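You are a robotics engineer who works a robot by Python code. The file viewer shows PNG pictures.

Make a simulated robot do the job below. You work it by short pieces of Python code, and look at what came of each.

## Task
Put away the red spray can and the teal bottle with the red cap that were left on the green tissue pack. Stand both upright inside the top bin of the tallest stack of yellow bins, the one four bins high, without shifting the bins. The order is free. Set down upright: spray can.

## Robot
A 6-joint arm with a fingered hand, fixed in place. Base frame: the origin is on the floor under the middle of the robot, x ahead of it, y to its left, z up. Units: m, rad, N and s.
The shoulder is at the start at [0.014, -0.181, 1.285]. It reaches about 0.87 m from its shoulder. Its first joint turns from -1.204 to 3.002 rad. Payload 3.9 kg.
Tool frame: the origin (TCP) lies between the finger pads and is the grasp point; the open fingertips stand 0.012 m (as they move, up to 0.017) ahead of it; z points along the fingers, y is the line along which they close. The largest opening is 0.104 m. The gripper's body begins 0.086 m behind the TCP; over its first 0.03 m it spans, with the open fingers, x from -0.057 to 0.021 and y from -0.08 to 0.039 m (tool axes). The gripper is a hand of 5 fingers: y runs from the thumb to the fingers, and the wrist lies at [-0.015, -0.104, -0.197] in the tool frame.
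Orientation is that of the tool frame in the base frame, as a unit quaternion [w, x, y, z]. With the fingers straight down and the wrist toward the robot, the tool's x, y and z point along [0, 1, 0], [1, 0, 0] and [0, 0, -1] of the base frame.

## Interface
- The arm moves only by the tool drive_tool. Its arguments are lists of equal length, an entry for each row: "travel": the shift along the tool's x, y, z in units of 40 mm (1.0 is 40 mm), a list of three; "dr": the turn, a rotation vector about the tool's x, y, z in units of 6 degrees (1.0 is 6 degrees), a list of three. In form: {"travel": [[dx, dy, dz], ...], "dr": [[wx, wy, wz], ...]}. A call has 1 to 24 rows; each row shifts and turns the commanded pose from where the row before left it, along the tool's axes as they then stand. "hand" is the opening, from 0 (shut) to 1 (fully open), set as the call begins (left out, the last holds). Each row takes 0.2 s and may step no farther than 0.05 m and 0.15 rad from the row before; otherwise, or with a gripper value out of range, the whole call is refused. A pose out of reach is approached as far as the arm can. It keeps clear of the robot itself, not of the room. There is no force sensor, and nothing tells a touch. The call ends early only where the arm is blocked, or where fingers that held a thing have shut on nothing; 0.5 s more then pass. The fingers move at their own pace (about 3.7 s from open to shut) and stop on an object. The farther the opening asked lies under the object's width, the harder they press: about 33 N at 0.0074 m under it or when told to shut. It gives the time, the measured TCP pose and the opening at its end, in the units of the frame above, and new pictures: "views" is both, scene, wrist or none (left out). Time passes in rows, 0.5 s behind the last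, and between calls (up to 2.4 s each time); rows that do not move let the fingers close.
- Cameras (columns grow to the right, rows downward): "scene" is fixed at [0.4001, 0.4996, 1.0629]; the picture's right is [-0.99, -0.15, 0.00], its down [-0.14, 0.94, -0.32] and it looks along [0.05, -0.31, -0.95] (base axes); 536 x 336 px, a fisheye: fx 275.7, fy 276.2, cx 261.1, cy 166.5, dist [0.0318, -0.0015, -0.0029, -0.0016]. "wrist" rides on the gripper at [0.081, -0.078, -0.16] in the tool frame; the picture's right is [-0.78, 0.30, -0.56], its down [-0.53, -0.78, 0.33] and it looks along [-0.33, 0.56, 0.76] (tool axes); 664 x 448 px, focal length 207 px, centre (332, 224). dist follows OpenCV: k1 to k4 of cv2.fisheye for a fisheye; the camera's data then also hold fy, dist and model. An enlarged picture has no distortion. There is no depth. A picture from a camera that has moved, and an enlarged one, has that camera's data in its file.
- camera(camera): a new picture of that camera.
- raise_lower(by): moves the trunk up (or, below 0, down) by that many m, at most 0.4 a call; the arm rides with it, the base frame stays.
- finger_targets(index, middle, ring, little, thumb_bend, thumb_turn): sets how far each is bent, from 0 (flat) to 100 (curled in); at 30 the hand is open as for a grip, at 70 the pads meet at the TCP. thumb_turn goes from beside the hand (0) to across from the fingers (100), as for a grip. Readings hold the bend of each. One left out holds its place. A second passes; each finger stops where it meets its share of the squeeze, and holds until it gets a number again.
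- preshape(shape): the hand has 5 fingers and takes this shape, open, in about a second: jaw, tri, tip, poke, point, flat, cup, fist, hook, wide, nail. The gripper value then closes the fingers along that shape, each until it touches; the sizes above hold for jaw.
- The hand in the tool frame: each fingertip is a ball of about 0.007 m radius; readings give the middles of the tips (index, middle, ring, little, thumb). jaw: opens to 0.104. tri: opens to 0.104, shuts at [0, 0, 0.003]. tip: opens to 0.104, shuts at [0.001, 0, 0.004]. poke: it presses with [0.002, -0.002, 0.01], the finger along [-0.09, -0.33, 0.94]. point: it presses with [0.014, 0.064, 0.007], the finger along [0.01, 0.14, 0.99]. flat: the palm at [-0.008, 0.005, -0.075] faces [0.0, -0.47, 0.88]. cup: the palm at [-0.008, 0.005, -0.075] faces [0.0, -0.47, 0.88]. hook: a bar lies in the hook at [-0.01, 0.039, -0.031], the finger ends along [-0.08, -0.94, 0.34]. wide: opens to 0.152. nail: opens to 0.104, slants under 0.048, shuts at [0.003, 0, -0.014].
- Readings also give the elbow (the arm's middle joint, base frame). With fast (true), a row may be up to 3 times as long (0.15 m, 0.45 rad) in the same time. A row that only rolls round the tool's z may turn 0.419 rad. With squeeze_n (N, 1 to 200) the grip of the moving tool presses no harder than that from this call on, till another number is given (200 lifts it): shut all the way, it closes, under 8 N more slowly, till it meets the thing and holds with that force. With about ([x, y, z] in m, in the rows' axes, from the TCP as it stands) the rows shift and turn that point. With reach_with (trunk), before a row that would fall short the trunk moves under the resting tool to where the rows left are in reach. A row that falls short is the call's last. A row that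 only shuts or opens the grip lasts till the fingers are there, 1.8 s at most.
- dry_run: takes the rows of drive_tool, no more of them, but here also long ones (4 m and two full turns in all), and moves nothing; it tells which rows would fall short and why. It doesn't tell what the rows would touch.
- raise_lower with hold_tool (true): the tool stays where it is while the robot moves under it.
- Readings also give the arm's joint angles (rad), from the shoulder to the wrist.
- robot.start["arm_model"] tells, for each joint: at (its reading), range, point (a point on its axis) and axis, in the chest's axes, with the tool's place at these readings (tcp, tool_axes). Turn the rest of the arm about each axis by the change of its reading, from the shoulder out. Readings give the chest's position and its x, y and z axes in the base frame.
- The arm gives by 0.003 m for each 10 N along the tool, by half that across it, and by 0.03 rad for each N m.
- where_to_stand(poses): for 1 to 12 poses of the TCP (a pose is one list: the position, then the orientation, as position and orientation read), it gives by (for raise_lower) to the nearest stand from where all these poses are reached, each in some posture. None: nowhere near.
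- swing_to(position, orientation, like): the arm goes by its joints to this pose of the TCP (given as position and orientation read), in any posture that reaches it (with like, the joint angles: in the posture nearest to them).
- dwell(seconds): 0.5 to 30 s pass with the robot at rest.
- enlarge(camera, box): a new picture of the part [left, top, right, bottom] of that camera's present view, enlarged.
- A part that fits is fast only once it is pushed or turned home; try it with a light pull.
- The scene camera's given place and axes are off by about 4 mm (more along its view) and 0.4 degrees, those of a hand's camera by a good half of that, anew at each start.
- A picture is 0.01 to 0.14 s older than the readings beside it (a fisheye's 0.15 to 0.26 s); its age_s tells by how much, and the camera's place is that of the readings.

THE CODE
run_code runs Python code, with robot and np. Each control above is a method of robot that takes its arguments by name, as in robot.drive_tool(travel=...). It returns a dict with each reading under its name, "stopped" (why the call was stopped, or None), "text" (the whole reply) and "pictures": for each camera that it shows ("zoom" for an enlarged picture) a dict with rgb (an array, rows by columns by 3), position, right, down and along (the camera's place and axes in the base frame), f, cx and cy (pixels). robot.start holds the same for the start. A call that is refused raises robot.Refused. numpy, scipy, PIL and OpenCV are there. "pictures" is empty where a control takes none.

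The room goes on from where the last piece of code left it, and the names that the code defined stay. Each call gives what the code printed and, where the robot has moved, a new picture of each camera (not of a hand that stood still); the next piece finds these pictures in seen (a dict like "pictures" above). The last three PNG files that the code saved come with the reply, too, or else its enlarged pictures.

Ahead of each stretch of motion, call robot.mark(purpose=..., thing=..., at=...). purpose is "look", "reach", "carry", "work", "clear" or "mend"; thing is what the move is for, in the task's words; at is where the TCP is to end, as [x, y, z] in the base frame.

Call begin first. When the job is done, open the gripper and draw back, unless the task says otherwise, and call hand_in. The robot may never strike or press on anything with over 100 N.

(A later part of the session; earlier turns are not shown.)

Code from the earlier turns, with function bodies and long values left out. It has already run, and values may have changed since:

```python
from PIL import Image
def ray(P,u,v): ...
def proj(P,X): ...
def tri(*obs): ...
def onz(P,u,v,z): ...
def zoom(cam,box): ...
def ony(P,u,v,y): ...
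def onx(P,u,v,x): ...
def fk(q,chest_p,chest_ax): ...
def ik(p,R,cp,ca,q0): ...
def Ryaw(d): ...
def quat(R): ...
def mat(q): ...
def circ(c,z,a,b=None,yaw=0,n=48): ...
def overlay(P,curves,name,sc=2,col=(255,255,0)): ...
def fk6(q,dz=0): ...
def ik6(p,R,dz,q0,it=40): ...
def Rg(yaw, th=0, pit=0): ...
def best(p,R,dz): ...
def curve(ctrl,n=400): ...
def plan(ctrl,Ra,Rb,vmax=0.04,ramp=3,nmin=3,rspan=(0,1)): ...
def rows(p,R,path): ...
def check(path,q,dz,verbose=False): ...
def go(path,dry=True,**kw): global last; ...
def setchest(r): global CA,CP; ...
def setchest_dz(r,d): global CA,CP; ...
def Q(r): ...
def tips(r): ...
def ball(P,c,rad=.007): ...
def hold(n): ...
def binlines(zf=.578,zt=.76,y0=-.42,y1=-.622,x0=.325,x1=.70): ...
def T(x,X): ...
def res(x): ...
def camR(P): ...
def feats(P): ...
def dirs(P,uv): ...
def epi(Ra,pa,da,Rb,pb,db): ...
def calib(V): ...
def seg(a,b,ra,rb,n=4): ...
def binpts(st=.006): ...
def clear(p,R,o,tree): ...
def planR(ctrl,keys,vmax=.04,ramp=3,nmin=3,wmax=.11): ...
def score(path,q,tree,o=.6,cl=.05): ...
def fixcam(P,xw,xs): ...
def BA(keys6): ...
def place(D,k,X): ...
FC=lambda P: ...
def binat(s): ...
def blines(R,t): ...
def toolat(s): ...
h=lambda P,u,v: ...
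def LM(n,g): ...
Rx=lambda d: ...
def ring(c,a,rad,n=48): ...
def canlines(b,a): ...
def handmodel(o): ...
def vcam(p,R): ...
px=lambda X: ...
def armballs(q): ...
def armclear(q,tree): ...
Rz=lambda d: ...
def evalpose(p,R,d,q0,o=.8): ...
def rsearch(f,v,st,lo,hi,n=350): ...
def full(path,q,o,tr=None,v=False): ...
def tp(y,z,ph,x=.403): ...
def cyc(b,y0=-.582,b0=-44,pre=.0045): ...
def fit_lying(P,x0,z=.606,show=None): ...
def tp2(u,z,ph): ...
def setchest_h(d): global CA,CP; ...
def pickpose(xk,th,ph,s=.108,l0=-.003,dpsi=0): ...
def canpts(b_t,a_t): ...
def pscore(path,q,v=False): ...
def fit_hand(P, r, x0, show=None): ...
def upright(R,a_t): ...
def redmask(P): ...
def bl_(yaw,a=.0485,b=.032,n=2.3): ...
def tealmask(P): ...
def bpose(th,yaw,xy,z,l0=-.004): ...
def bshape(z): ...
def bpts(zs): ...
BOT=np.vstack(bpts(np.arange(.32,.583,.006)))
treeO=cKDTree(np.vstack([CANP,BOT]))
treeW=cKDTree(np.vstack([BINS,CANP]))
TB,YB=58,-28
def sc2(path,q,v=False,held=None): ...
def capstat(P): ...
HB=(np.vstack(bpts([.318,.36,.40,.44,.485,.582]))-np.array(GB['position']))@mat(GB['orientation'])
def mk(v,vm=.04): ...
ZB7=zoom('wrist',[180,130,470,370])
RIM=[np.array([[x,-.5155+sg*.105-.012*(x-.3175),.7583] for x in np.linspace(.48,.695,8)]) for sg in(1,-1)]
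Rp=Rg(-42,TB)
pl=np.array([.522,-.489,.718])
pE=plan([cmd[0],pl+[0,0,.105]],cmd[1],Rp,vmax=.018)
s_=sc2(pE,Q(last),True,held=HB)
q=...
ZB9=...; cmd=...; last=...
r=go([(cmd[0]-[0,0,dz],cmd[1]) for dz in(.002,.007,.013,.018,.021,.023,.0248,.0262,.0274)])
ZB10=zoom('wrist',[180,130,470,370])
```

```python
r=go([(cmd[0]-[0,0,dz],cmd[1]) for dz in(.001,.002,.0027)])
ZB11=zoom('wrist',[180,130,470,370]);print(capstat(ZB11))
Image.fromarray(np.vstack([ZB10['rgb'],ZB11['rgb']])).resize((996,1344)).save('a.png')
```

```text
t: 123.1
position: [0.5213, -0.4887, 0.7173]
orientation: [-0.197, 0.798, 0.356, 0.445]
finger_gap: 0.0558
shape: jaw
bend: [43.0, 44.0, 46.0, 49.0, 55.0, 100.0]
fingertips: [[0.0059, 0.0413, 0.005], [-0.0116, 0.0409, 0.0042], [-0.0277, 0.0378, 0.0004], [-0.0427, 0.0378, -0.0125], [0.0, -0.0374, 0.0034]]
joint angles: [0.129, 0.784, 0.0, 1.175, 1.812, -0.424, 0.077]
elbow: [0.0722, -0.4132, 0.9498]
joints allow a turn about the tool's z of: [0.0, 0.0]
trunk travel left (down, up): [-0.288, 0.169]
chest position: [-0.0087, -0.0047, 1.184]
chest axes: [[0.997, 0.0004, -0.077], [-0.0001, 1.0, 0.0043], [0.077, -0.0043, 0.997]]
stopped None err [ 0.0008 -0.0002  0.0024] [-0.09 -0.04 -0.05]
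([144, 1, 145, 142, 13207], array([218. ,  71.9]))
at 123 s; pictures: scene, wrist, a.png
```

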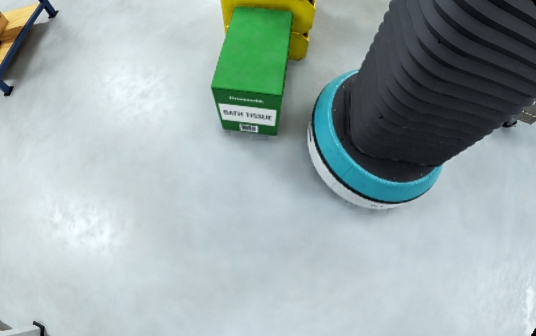

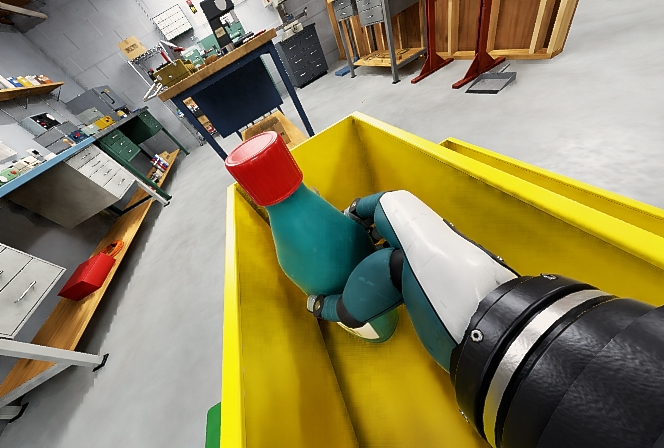

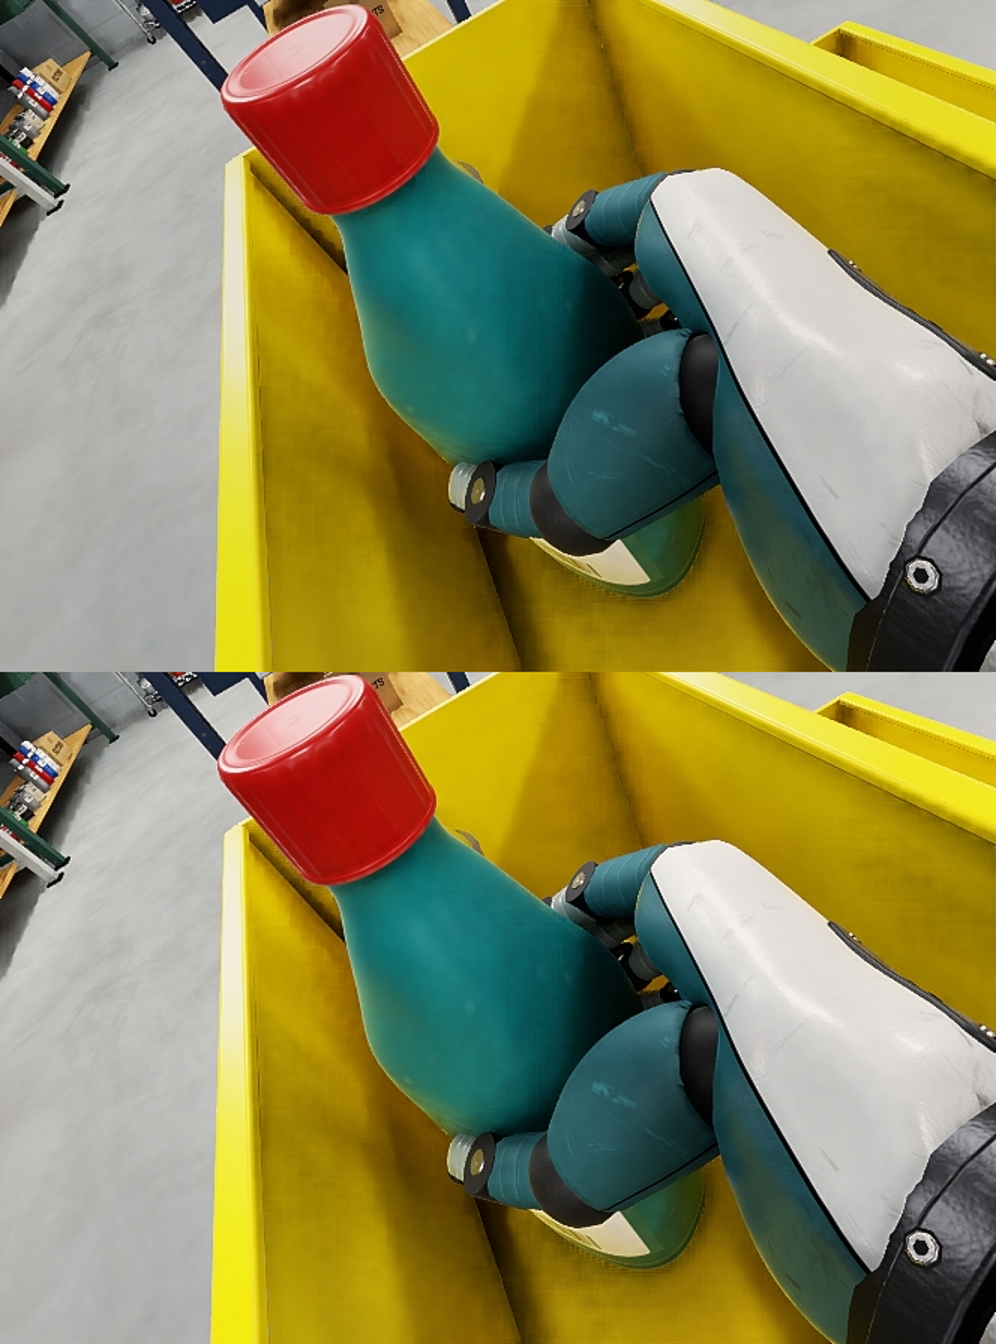

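```python
print(last['text'][:1500])
print(cmd[0], quat(cmd[1]))
p=robot.camera(camera='wrist')
from PIL import Image
Image.fromarray(p['pictures']['wrist']['rgb']).save('w_now.png')
```

```text
t: 123.1
position: [0.5213, -0.4887, 0.7173]
orientation: [-0.197, 0.798, 0.356, 0.445]
finger_gap: 0.0558
shape: jaw
bend: [43.0, 44.0, 46.0, 49.0, 55.0, 100.0]
fingertips: [[0.0059, 0.0413, 0.005], [-0.0116, 0.0409, 0.0042], [-0.0277, 0.0378, 0.0004], [-0.0427, 0.0378, -0.0125], [0.0, -0.0374, 0.0034]]
joint angles: [0.129, 0.784, 0.0, 1.175, 1.812, -0.424, 0.077]
elbow: [0.0722, -0.4132, 0.9498]
joints allow a turn about the tool's z of: [0.0, 0.0]
trunk travel left (down, up): [-0.288, 0.169]
chest position: [-0.0087, -0.0047, 1.184]
chest axes: [[0.997, 0.0004, -0.077], [-0.0001, 1.0, 0.0043], [0.077, -0.0043, 0.997]]
[ 0.5205 -0.4885  0.7149] [np.float64(-0.1979239128804351), np.float64(0.7976933458514506), np.float64(0.3558631968961359), np.float64(0.4448289961201698)]
at 123 s; pictures: w_now.png
```

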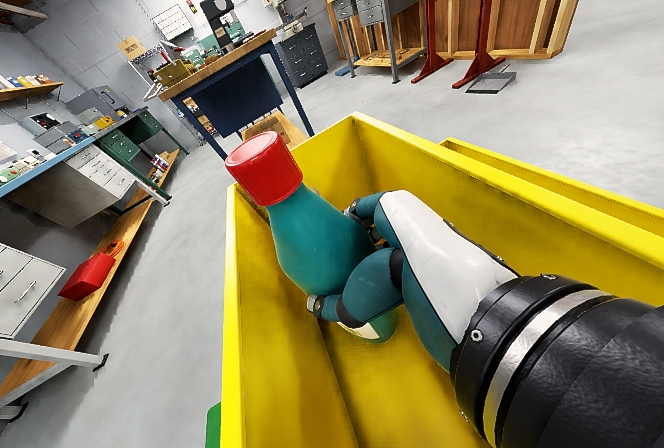

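```python
robot.mark(purpose='clear', thing='teal bottle with the red cap', at=[0.51,-0.50,0.94])
r=go(hold(5),dry=False,hand=0.95,views='wrist')
```

```text
t: 125.8
position: [0.5213, -0.4898, 0.7152]
orientation: [-0.198, 0.798, 0.355, 0.444]
finger_gap: 0.094
shape: jaw
bend: [33.0, 32.0, 32.0, 33.0, 35.0, 97.0]
fingertips: [[0.0062, 0.0562, 0.003], [-0.0109, 0.0571, 0.0039], [-0.0285, 0.057, -0.0002], [-0.0434, 0.0566, -0.018], [0.0005, -0.0569, 0.0019]]
joint angles: [0.138, 0.78, 0.0, 1.162, 1.815, -0.431, 0.066]
elbow: [0.075, -0.4138, 0.948]
joints allow a turn about the tool's z of: [0.0, 0.0]
trunk travel left (down, up): [-0.288, 0.169]
chest position: [-0.0098, -0.0042, 1.1839]
chest axes: [[0.9971, 0.0003, -0.0766], [0.0, 1.0, 0.004], [0.0767, -0.004, 0.9971]]
stopped None err [ 0.0008 -0.0013  0.0003] [ 0.01  0.11 -0.07]
at 126 s; pictures: scene, wrist
```

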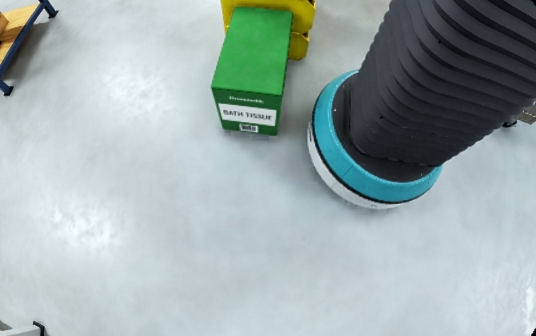

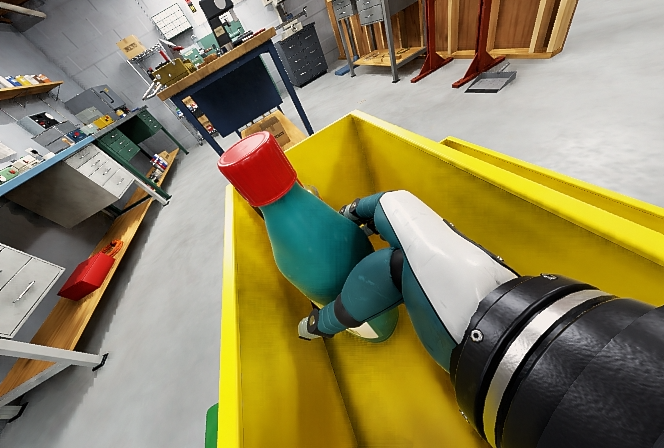

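```python
from scipy.spatial import cKDTree
print(treeO.data.min(0),treeO.data.max(0))
```

```text
[ 0.53846054 -0.5179254   0.32      ] [ 0.661      -0.12047507  0.772     ]
at 126 s; pictures: none, as the robot has not moved
```

```python
P=FC(robot.camera(camera='wrist')['pictures']['wrist'])
O=treeO.data; Ob=O[O[:,1]>-0.3]
print(Ob.min(0),Ob.max(0))
for z in np.arange(0.32,0.6,0.02):
    s=Ob[abs(Ob[:,2]-z)<0.01]
    if len(s): print(round(z,2),s.min(0)[:2].round(3),s.max(0)[:2].round(3))
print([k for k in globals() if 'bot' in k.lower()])
z=robot.enlarge(camera='wrist',box=[190,100,450,360])
```

```text
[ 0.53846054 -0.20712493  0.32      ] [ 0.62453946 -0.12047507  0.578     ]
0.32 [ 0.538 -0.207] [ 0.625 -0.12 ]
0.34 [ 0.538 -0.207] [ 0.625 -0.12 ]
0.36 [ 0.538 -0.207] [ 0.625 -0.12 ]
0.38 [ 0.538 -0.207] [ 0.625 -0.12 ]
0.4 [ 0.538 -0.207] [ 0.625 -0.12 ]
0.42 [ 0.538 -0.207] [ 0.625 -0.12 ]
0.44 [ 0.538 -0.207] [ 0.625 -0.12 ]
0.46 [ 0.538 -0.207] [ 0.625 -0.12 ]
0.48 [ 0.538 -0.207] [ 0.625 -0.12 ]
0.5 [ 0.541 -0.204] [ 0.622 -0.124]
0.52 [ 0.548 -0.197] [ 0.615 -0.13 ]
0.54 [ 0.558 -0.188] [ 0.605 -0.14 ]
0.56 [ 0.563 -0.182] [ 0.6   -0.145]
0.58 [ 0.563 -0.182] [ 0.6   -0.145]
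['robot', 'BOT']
at 126 s; pictures: 275_zoom.png
```

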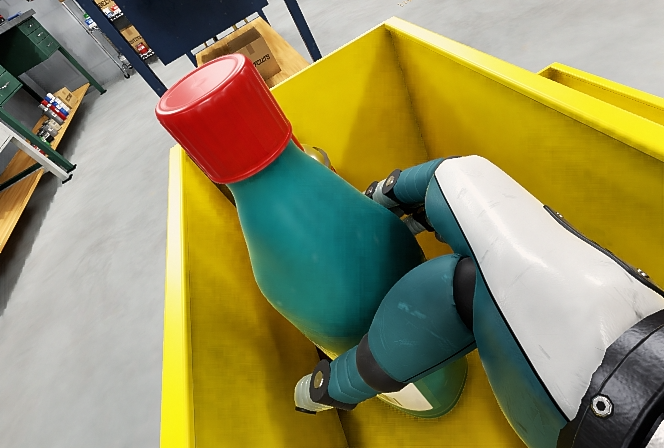

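```python
print(type(BOT), getattr(BOT,'shape',None)); 
B=np.array(BOT); print(B.min(0),B.max(0))
c0=(Ob.min(0)+Ob.max(0))/2
s=Ob[abs(Ob[:,2]-0.4)<0.003]
print(np.round(np.c_[np.degrees(np.arctan2(s[:,1]-c0[1],s[:,0]-c0[0])),np.hypot(s[:,0]-c0[0],s[:,1]-c0[1])],3)[:48:3])
sh=np.array([0.52-c0[0],-0.488-c0[1],0.838-0.578])
On=Ob+sh
cur=[]
for zz in np.unique(On[:,2].round(4))[::6].tolist()+[On[:,2].max()]:
    s=On[abs(On[:,2]-zz)<2e-4]; cur.append(s)
overlay(P,cur,'ov.png')
```

```text
<class 'numpy.ndarray'> (1100, 3)
[ 0.53846054 -0.20712493  0.32      ] [ 0.62453946 -0.12047507  0.578     ]
[[ 4.60000e+01  4.70000e-02]
 [ 8.30640e+01  4.40000e-02]
 [ 1.36000e+02  3.60000e-02]
 [-1.71064e+02  4.40000e-02]
 [-1.34000e+02  4.70000e-02]
 [-9.69360e+01  4.40000e-02]
 [-4.40000e+01  3.60000e-02]
 [ 8.93600e+00  4.40000e-02]
 [ 4.60000e+01  4.70000e-02]]
at 126 s; pictures: ov.png
```

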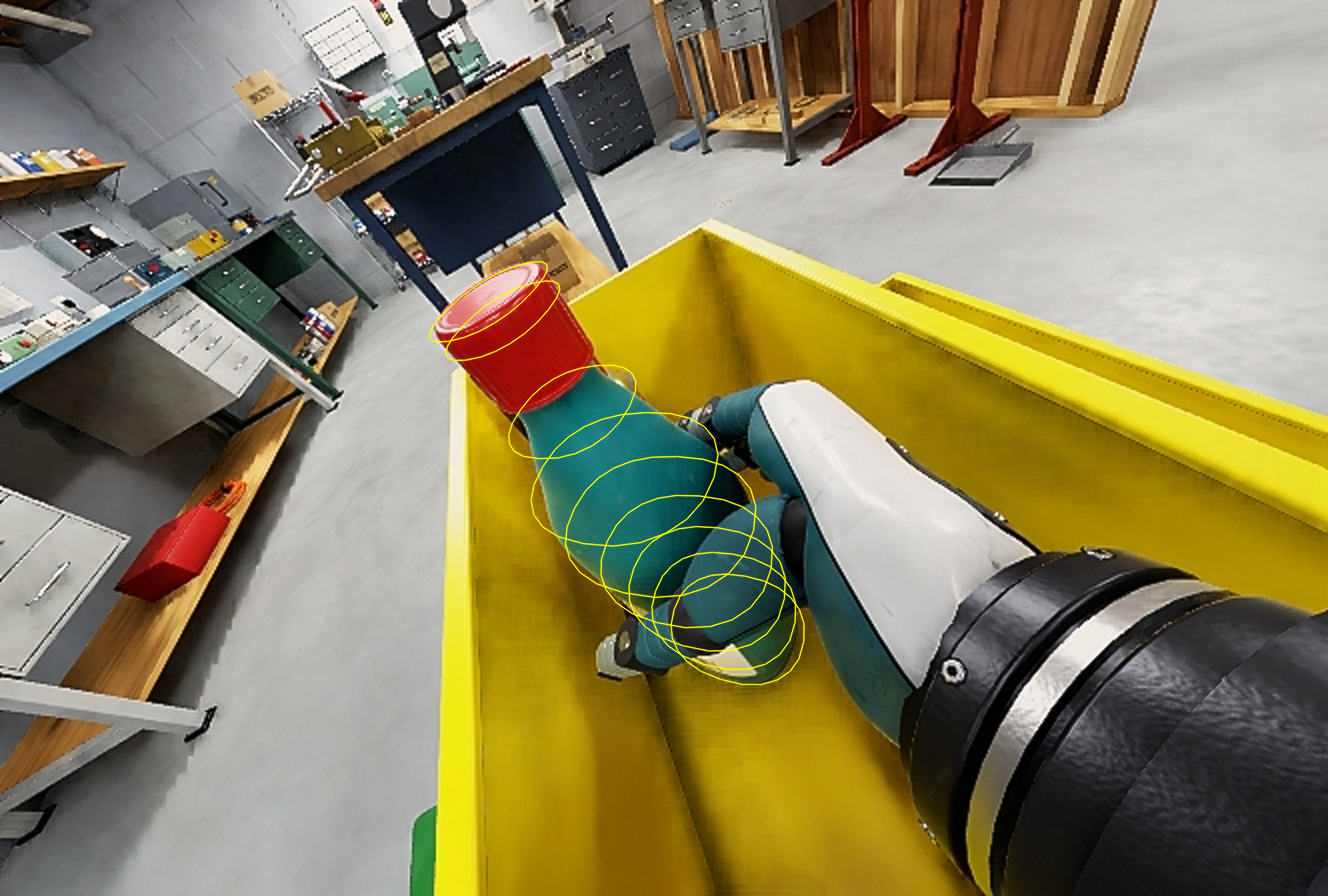

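```python
treeN=cKDTree(On)
setchest(last); q=Q(last)
h=np.array([.67,.74,0])
p0=cmd[0].copy(); R0=cmd[1].copy()
path=plan([p0,p0+[0,0,.08],p0+[0,0,.15]-0.004*h,p0+[0,0,.23]-0.008*h],R0,R0,vmax=.025,ramp=3)
for p,R in path:
    q2,n,sv,sg=ik6(p,R,0,q)
    print(p.round(3),q2.round(2),round(n,4),round(sv,3),'bottle',clear(p,R,.92,treeN),'bins',clear(p,R,.95,treeW),armclear(q2,treeW)); q=q2
print(robot.dry_run(**rows(*cmd,path))['text'])
```

```text
[ 0.52  -0.489  0.719] [ 0.14  0.79  1.15  1.85 -0.44  0.04] 0.0001 0.033 bottle [0.006, 0.014] bins [0.024, 0.031] 0.041
[ 0.52  -0.489  0.73 ] [ 0.11  0.81  1.21  1.8  -0.42  0.12] 0.0 0.032 bottle [0.007, 0.019] bins [0.024, 0.031] 0.049
[ 0.52  -0.489  0.747] [ 0.07  0.84  1.29  1.73 -0.39  0.25] 0.0 0.031 bottle [0.012, 0.026] bins [0.024, 0.031] 0.059
[ 0.52  -0.489  0.771] [ 0.02  0.89  1.38  1.63 -0.36  0.41] 0.0 0.029 bottle [0.015, 0.034] bins [0.025, 0.033] 0.076
[ 0.52  -0.489  0.795] [-0.02  0.94  1.46  1.55 -0.33  0.56] 0.0 0.028 bottle [0.02, 0.035] bins [0.036, 0.043] 0.096
[ 0.52  -0.49   0.818] [-0.07  1.    1.53  1.47 -0.3   0.71] 0.0 0.027 bottle [0.027, 0.045] bins [0.05, 0.06] 0.118
[ 0.519 -0.49   0.842] [-0.12  1.08  1.59  1.41 -0.26  0.85] 0.0 0.024 bottle [0.031, 0.058] bins [0.068, 0.08] 0.14
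[ 0.518 -0.491  0.865] [-0.18  1.16  1.64  1.34 -0.21  1.01] 0.0001 0.021 bottle [0.034, 0.071] bins [0.087, 0.101] 0.164
[ 0.517 -0.492  0.889] [-0.26  1.27  1.69  1.22 -0.13  1.22] 0.0 0.015 bottle [0.042, 0.084] bins [0.108, 0.123] 0.189
[ 0.516 -0.493  0.912] [-0.38  1.37  1.67  0.77  0.    1.76] 0.0001 0.008 bottle [0.059, 0.1] bins [0.13, 0.145] 0.198
[ 0.516 -0.494  0.93 ] [-0.35  1.34  1.51 -0.16  0.17  2.67] 0.0009 0.0 bottle [0.073, 0.112] bins [0.145, 0.162] 0.184
[ 0.515 -0.494  0.94 ] [-0.29  1.32  1.42 -0.55  0.25  3.  ] 0.0215 0.002 bottle [0.082, 0.121] bins [0.156, 0.172] 0.182
[ 0.515 -0.494  0.945] [-0.3   1.33  1.42 -0.55  0.25  3.  ] 0.0262 0.003 bottle [0.086, 0.125] bins [0.16, 0.176] 0.185
would fall short: row 12 (row 12: the arm can't take that pose from this posture; short by 0.009 m and 0.0 rad; the last pose is in reach with the trunk moved by 0.05 m; with reach_with the robot looks for a place from which the rows are in reach)
fingertips at the last pose, as now bent (base frame): [[0.562, -0.528, 0.948], [0.557, -0.535, 0.933], [0.549, -0.544, 0.921], [0.532, -0.56, 0.918], [0.475, -0.456, 0.944]]
at 126 s; pictures: scene, wrist
```

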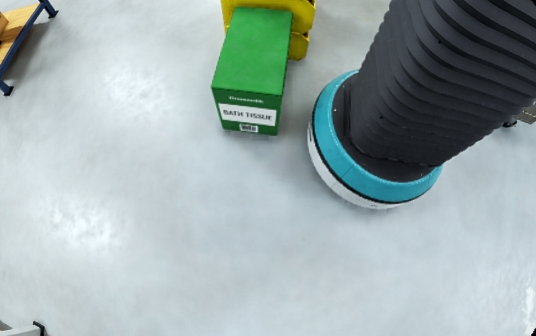

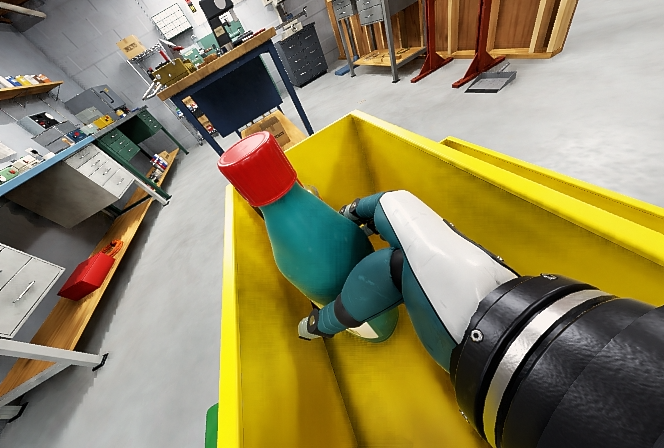

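```python
q=Q(last)
for dz in np.linspace(0,.14,8):
    setchest_h(-0.10+dz)
    q,n,sv,sg=ik6(p0+[0,0,dz],R0,0,q); print(round(dz,3),q.round(2),round(n,4),round(sv,3),armclear(q,treeW))
p1=p0+[0,0,.14]
path=planR([p1,p1+[0,0.002,.06],[.525,-.44,.965],[.54,-.33,.98]],[R0,R0,Rg(-41,57),Rg(-42,52)],vmax=.035)
for p,R in path:
    q2,n,sv,sg=ik6(p,R,0,q)
    print(p.round(3),q2.round(2),round(n,4),round(sv,3),'bottle',clear(p,R,.92,treeN),'bins',clear(p,R,.95,treeW),armclear(q2,treeW)); q=q2
setchest(last)
```

```text
0.0 [ 0.14  0.79  1.14  1.87 -0.44  0.02] 0.0 0.033 0.036
0.02 [ 0.15  0.78  1.12  1.86 -0.45  0.01] 0.0002 0.033 0.053
0.04 [ 0.16  0.77  1.09  1.85 -0.47  0.  ] 0.0 0.034 0.065
0.06 [ 0.16  0.76  1.07  1.84 -0.48 -0.01] 0.0002 0.034 0.08
0.08 [ 0.17  0.75  1.06  1.84 -0.48 -0.01] 0.0001 0.034 0.096
0.1 [ 0.18  0.74  1.04  1.83 -0.49 -0.02] 0.0001 0.034 0.113
0.12 [ 0.18  0.74  1.03  1.83 -0.49 -0.03] 0.0 0.034 0.131
0.14 [ 0.18  0.74  1.02  1.83 -0.5  -0.03] 0.0 0.034 0.149
[ 0.521 -0.488  0.861] [ 0.16  0.75  1.06  1.81 -0.48  0.02] 0.0 0.034 bottle [0.033, 0.066] bins [0.085, 0.098] 0.155
[ 0.521 -0.487  0.877] [ 0.11  0.77  1.15  1.77 -0.44  0.12] 0.0 0.032 bottle [0.035, 0.072] bins [0.099, 0.112] 0.167
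[ 0.521 -0.483  0.898] [ 0.05  0.8   1.26  1.8  -0.34  0.18] 0.0 0.025 bottle [0.044, 0.078] bins [0.118, 0.129] 0.179
[ 0.521 -0.479  0.913] [-0.01  0.82  1.31  2.   -0.23  0.08] 0.0 0.016 bottle [0.051, 0.08] bins [0.13, 0.139] 0.182
[ 0.522 -0.474  0.923] [-0.02  0.84  1.26  2.58 -0.21 -0.42] 0.0 0.019 bottle [0.055, 0.078] bins [0.139, 0.145] 0.176
[ 0.522 -0.47   0.931] [-0.01  0.83  1.16  2.86 -0.29 -0.86] 0.0579 0.035 bottle [0.058, 0.075] bins [0.144, 0.148] 0.162
[ 0.522 -0.466  0.937] [-0.01  0.8   1.08  2.86 -0.38 -1.07] 0.1303 0.047 bottle [0.06, 0.07] bins [0.147, 0.148] 0.152
[ 0.523 -0.462  0.941] [ 0.    0.76  1.01  2.86 -0.49 -1.18] 0.1781 0.061 bottle [0.061, 0.064] bins [0.149, 0.134] 0.138
[ 0.524 -0.456  0.946] [ 0.01  0.72  0.94  2.86 -0.59 -1.24] 0.2161 0.061 bottle [0.056, 0.059] bins [0.15, 0.119] 0.121
[ 0.525 -0.447  0.951] [ 0.02  0.67  0.88  2.86 -0.7  -1.29] 0.2498 0.056 bottle [0.053, 0.054] bins [0.143, 0.106] 0.105
[ 0.526 -0.433  0.957] [ 0.03  0.62  0.83  2.86 -0.8  -1.33] 0.2816 0.053 bottle [0.051, 0.052] bins [0.133, 0.098] 0.091
[ 0.529 -0.41   0.965] [ 0.03  0.54  0.81  2.86 -0.89 -1.39] 0.3134 0.051 bottle [0.056, 0.06] bins [0.126, 0.102] 0.078
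[ 0.534 -0.376  0.972] [ 0.02  0.46  0.83  2.86 -0.94 -1.48] 0.3355 0.053 bottle [0.07, 0.082] bins [0.128, 0.125] 0.073
[ 0.537 -0.352  0.977] [ 0.01  0.41  0.87  2.86 -0.94 -1.55] 0.3424 0.055 bottle [0.087, 0.103] bins [0.134, 0.132] 0.078
[ 0.539 -0.336  0.979] [ 0.01  0.39  0.9   2.86 -0.93 -1.6 ] 0.3441 0.057 bottle [0.099, 0.116] bins [0.141, 0.139] 0.081
[ 0.54 -0.33  0.98] [ 0.01  0.37  0.91  2.86 -0.92 -1.62] 0.3443 0.058 bottle [0.104, 0.122] bins [0.144, 0.142] 0.082
at 126 s; pictures: none, as the robot has not moved
```

```python
setchest_h(0.04)
q1,n,sv,sg=ik6(p1,R0,0,Q(last))
for Rb in (Rg(-38,54),Rg(-45,48)):
  q=q1.copy()
  path=plan([p1,p1+[0,0.004,.06],[.525,-.44,.97],[.54,-.34,.985]],R0,Rb,vmax=.035,rspan=(.2,1))
  for p,R in path:
    q2,n,sv,sg=ik6(p,R,0,q)
    print(p.round(3),q2.round(2),round(n,4),round(sv,3),'bottle',clear(p,R,.92,treeN),'bins',clear(p,R,.95,treeW),armclear(q2,treeW)); q=q2
  print('cam',(p+R@np.array([0.081,-0.078,-0.16])).round(3))
setchest(last)
```

```text
[ 0.521 -0.488  0.858] [ 0.17  0.74  1.04  1.82 -0.49 -0.01] 0.0001 0.034 bottle [0.032, 0.064] bins [0.082, 0.095] 0.152
[ 0.521 -0.488  0.865] [ 0.15  0.75  1.09  1.78 -0.47  0.06] 0.0 0.034 bottle [0.032, 0.067] bins [0.089, 0.102] 0.159
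[ 0.521 -0.486  0.877] [ 0.12  0.77  1.16  1.72 -0.45  0.15] 0.0 0.034 bottle [0.034, 0.072] bins [0.1, 0.114] 0.171
[ 0.521 -0.483  0.894] [ 0.08  0.79  1.25  1.63 -0.43  0.29] 0.0 0.033 bottle [0.041, 0.079] bins [0.113, 0.13] 0.187
[ 0.521 -0.479  0.909] [ 0.02  0.81  1.33  1.62 -0.34  0.37] 0.0 0.027 bottle [0.05, 0.084] bins [0.126, 0.143] 0.195
[ 0.522 -0.473  0.925] [-0.03  0.81  1.4   1.64 -0.22  0.42] 0.0 0.017 bottle [0.057, 0.086] bins [0.138, 0.154] 0.199
[ 0.522 -0.465  0.939] [-0.08  0.79  1.47  1.58 -0.1   0.53] 0.0001 0.008 bottle [0.066, 0.088] bins [0.15, 0.164] 0.202
[ 0.524 -0.454  0.95 ] [-0.1   0.69  1.5   1.09  0.01  0.98] 0.0 0.007 bottle [0.073, 0.086] bins [0.157, 0.174] 0.195
[ 0.526 -0.44   0.959] [-0.08  0.54  1.4   0.29  0.14  1.68] 0.0199 0.004 bottle [0.077, 0.083] bins [0.161, 0.166] 0.159
[ 0.528 -0.425  0.965] [-0.12  0.66  1.6   1.73  0.19  0.41] 0.0 0.019 bottle [0.078, 0.081] bins [0.164, 0.157] 0.155
[ 0.53  -0.409  0.97 ] [-0.11  0.57  1.61  1.6   0.27  0.48] 0.0 0.022 bottle [0.077, 0.08] bins [0.159, 0.149] 0.142
[ 0.532 -0.394  0.975] [-0.09  0.46  1.61  1.46  0.34  0.57] 0.0 0.025 bottle [0.078, 0.082] bins [0.151, 0.14] 0.131
[ 0.534 -0.378  0.978] [-0.06  0.35  1.58  1.31  0.41  0.66] 0.0 0.029 bottle [0.08, 0.087] bins [0.146, 0.136] 0.126
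[ 0.537 -0.362  0.981] [-0.02  0.25  1.54  1.17  0.49  0.76] 0.0 0.035 bottle [0.086, 0.095] bins [0.143, 0.138] 0.128
[ 0.538 -0.35   0.983] [0.01 0.18 1.5  1.07 0.56 0.82] 0.0 0.04 bottle [0.092, 0.103] bins [0.142, 0.14] 0.133
[ 0.54  -0.343  0.985] [0.03 0.14 1.47 1.02 0.61 0.86] 0.0 0.044 bottle [0.097, 0.109] bins [0.142, 0.14] 0.138
[ 0.54  -0.34   0.985] [0.04 0.12 1.45 1.   0.63 0.88] 0.0002 0.046 bottle [0.099, 0.112] bins [0.143, 0.141] 0.141
cam [ 0.35  -0.294  0.999]
[ 0.521 -0.488  0.858] [ 0.17  0.74  1.04  1.82 -0.49 -0.01] 0.0001 0.034 bottle [0.032, 0.064] bins [0.082, 0.095] 0.152
[ 0.521 -0.488  0.865] [ 0.15  0.75  1.09  1.78 -0.47  0.06] 0.0 0.034 bottle [0.032, 0.067] bins [0.089, 0.102] 0.159
[ 0.521 -0.486  0.877] [ 0.12  0.77  1.16  1.72 -0.45  0.15] 0.0 0.034 bottle [0.034, 0.072] bins [0.1, 0.114] 0.171
[ 0.521 -0.483  0.894] [ 0.08  0.79  1.25  1.63 -0.43  0.29] 0.0 0.033 bottle [0.041, 0.079] bins [0.113, 0.13] 0.187
[ 0.521 -0.479  0.909] [ 0.02  0.8   1.34  1.57 -0.33  0.42] 0.0 0.027 bottle [0.05, 0.084] bins [0.126, 0.143] 0.197
[ 0.522 -0.473  0.925] [-0.05  0.79  1.43  1.42 -0.2   0.61] 0.0001 0.019 bottle [0.058, 0.088] bins [0.139, 0.155] 0.204
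[ 0.522 -0.465  0.939] [-0.09  0.72  1.48  1.02 -0.09  1.  ] 0.0 0.015 bottle [0.066, 0.09] bins [0.151, 0.167] 0.209
[ 0.524 -0.454  0.95 ] [-0.08  0.6   1.4   0.2   0.05  1.75] 0.0103 0.015 bottle [0.074, 0.09] bins [0.16, 0.176] 0.167
[ 0.526 -0.44   0.959] [-0.09  0.52  1.45  0.27  0.02  1.66] 0.0471 0.019 bottle [0.08, 0.088] bins [0.164, 0.169] 0.166
[ 0.528 -0.425  0.965] [-0.13  0.72  1.64  2.15  0.26  0.  ] 0.0 0.034 bottle [0.081, 0.087] bins [0.168, 0.162] 0.162
[ 0.53  -0.409  0.97 ] [-0.12  0.62  1.67  2.02  0.35  0.07] 0.0 0.038 bottle [0.081, 0.088] bins [0.162, 0.157] 0.152
[ 0.532 -0.394  0.975] [-0.1   0.51  1.68  1.88  0.41  0.14] 0.0 0.04 bottle [0.082, 0.091] bins [0.156, 0.153] 0.147
[ 0.534 -0.378  0.978] [-0.08  0.39  1.68  1.73  0.48  0.22] 0.0 0.041 bottle [0.085, 0.097] bins [0.152, 0.15] 0.147
[ 0.537 -0.362  0.981] [-0.04  0.27  1.65  1.56  0.54  0.31] 0.0 0.043 bottle [0.091, 0.106] bins [0.149, 0.147] 0.153
[ 0.538 -0.35   0.983] [-0.01  0.19  1.62  1.43  0.59  0.39] 0.0 0.045 bottle [0.098, 0.114] bins [0.149, 0.147] 0.161
[ 0.54  -0.343  0.985] [0.01 0.14 1.59 1.36 0.63 0.44] 0.0 0.047 bottle [0.102, 0.12] bins [0.15, 0.148] 0.168
[ 0.54  -0.34   0.985] [0.02 0.12 1.58 1.33 0.64 0.46] 0.0 0.048 bottle [0.104, 0.123] bins [0.15, 0.148] 0.171
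cam [ 0.36  -0.271  1.018]
at 126 s; pictures: none, as the robot has not moved
```

```python
robot.mark(purpose='clear', thing='teal bottle with the red cap', at=[0.52,-0.489,1.02])
r=robot.raise_lower(by=0.16); last=r; print(r['text'], r['stopped'])
cmd[0]=np.array(r['position']); cmd[1]=mat(r['orientation']); setchest(last)
if r['stopped'] is None and cmd[0][2]>0.85 and np.linalg.norm(cmd[0][:2]-p0[:2])<0.012:
    pe=np.array([cmd[0][0],cmd[0][1],1.02])
    path=plan([cmd[0],(cmd[0]+pe)/2,pe],cmd[1],cmd[1],vmax=.03,ramp=2)
    full(path,Q(last),.95)
    r=go(path,views='wrist')
```

```text
t: 128.3
position: [0.5212, -0.4906, 0.8731]
orientation: [-0.198, 0.798, 0.354, 0.444]
finger_gap: 0.094
shape: jaw
bend: [33.0, 32.0, 32.0, 33.0, 35.0, 97.0]
fingertips: [[0.0062, 0.0562, 0.003], [-0.0109, 0.0571, 0.0039], [-0.0285, 0.057, -0.0002], [-0.0434, 0.0566, -0.018], [0.0005, -0.0569, 0.0019]]
joint angles: [0.173, 0.733, 0.0, 1.044, 1.791, -0.485, 0.009]
elbow: [0.0819, -0.4037, 1.11]
trunk travel left (down, up): [-0.448, 0.009]
chest position: [-0.0298, -0.0047, 1.3455]
chest axes: [[1.0, 0.0, -0.0009], [0.0, 1.0, 0.0041], [0.0009, -0.0041, 1.0]] None
n 8 -err,sv,marg,-dq,fing,hand,arm [-0.     0.034  0.957 -0.179  0.1    0.115  0.172]
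t: 130.4
position: [0.5223, -0.491, 1.022]
orientation: [-0.198, 0.798, 0.355, 0.445]
finger_gap: 0.094
shape: jaw
bend: [33.0, 32.0, 32.0, 33.0, 35.0, 97.0]
fingertips: [[0.0062, 0.0562, 0.003], [-0.0109, 0.0571, 0.0039], [-0.0285, 0.057, -0.0002], [-0.0434, 0.0566, -0.018], [0.0005, -0.0569, 0.0019]]
joint angles: [-0.082, 1.023, 0.0, 1.58, 1.279, -0.37, 0.927]
elbow: [0.0254, -0.4619, 1.1712]
joints allow a turn about the tool's z of: [2.094, 0.0]
trunk travel left (down, up): [-0.448, 0.009]
chest position: [-0.0302, -0.0048, 1.3454]
chest axes: [[1.0, 0.0, -0.0006], [0.0, 1.0, 0.0042], [0.0006, -0.0042, 1.0]]
stopped None err [ 0.0011 -0.0004  0.002 ] [-0.01 -0.11  0.07]
at 130 s; pictures: scene, wrist
```

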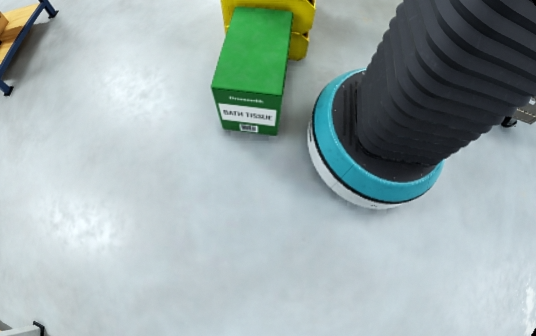

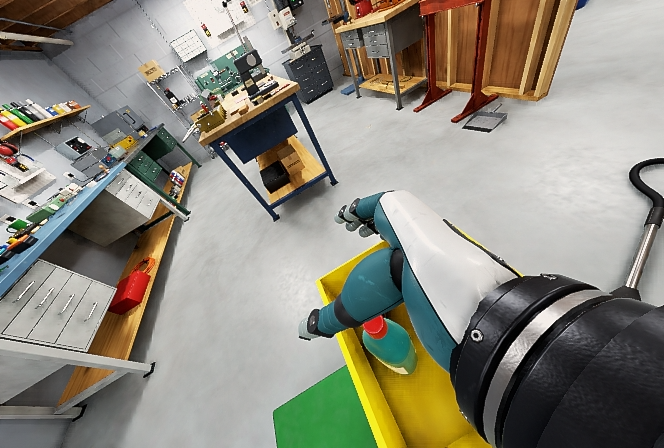

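```python
z=robot.enlarge(camera='wrist',box=[280,220,500,448]); Z=FC(z['pictures']['zoom'])
cl=canlines(np.array([0.629,-0.486,0.574]),np.array([0,0,1.]))
overlay(Z,list(cl)+[cur[0],cur[-1]]+(RIM if isinstance(RIM,list) else [RIM]),'ov.png',col=(255,0,255))
```

```text
at 130 s; pictures: ov.png
```

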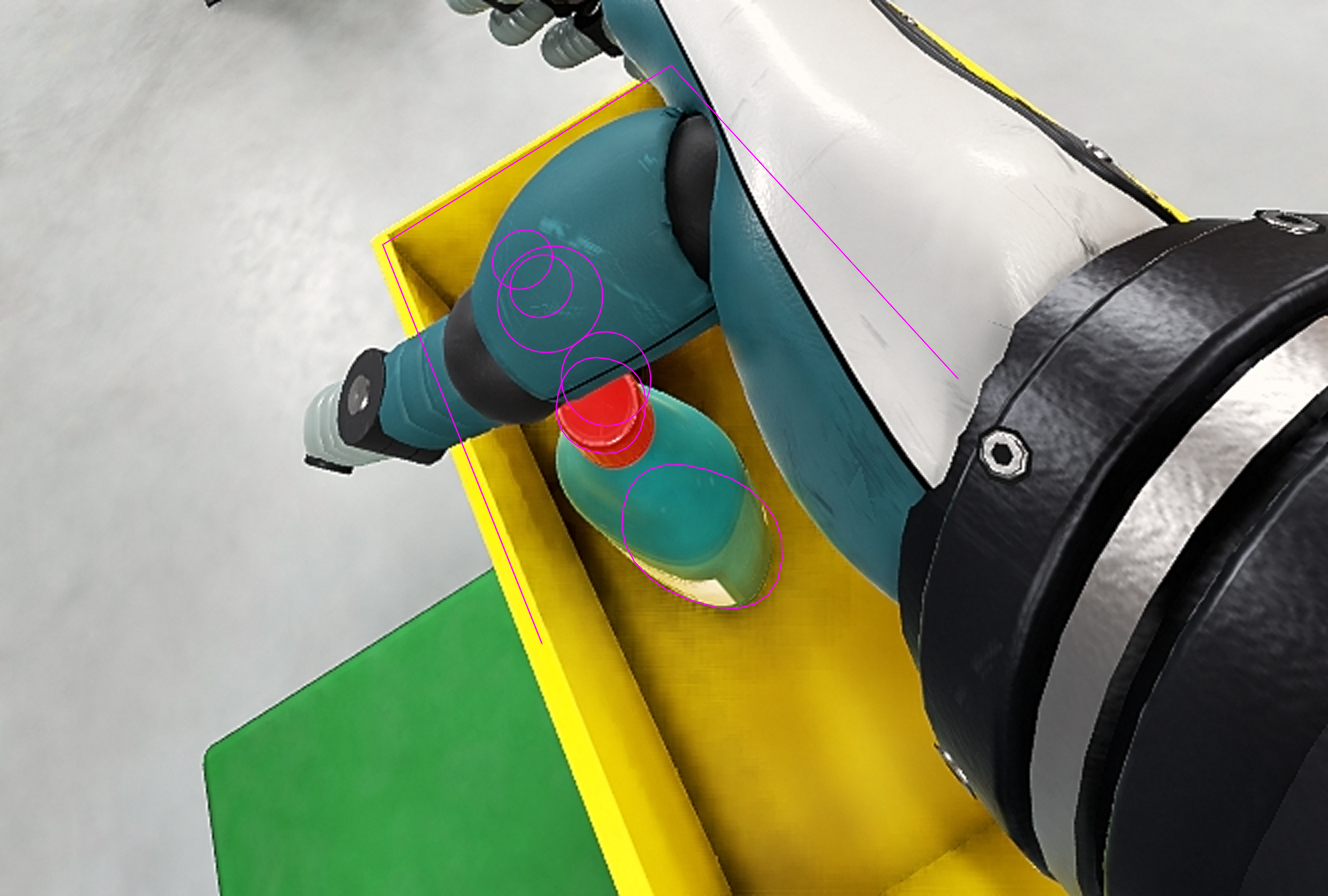

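```python
overlay(P,list(cl),'ov.png',sc=6,col=(255,0,255))
im=Image.open('ov.png').crop((210*6,110*6,400*6,300*6)); im.save('ov.png')
```

```text
at 130 s; pictures: ov.png
```

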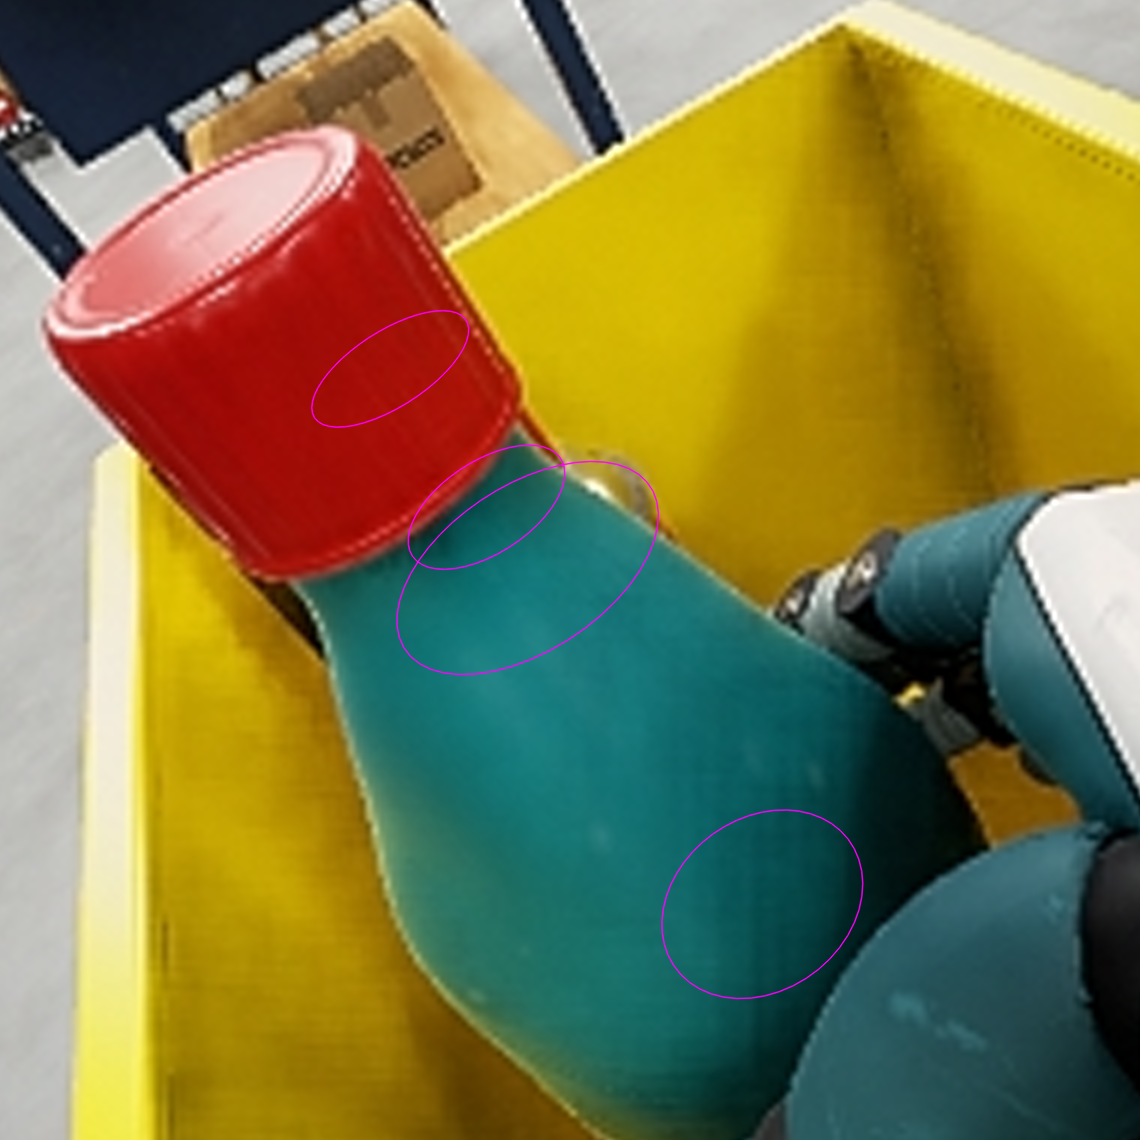

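Request:
hand_in()

```text
Handed in.
```

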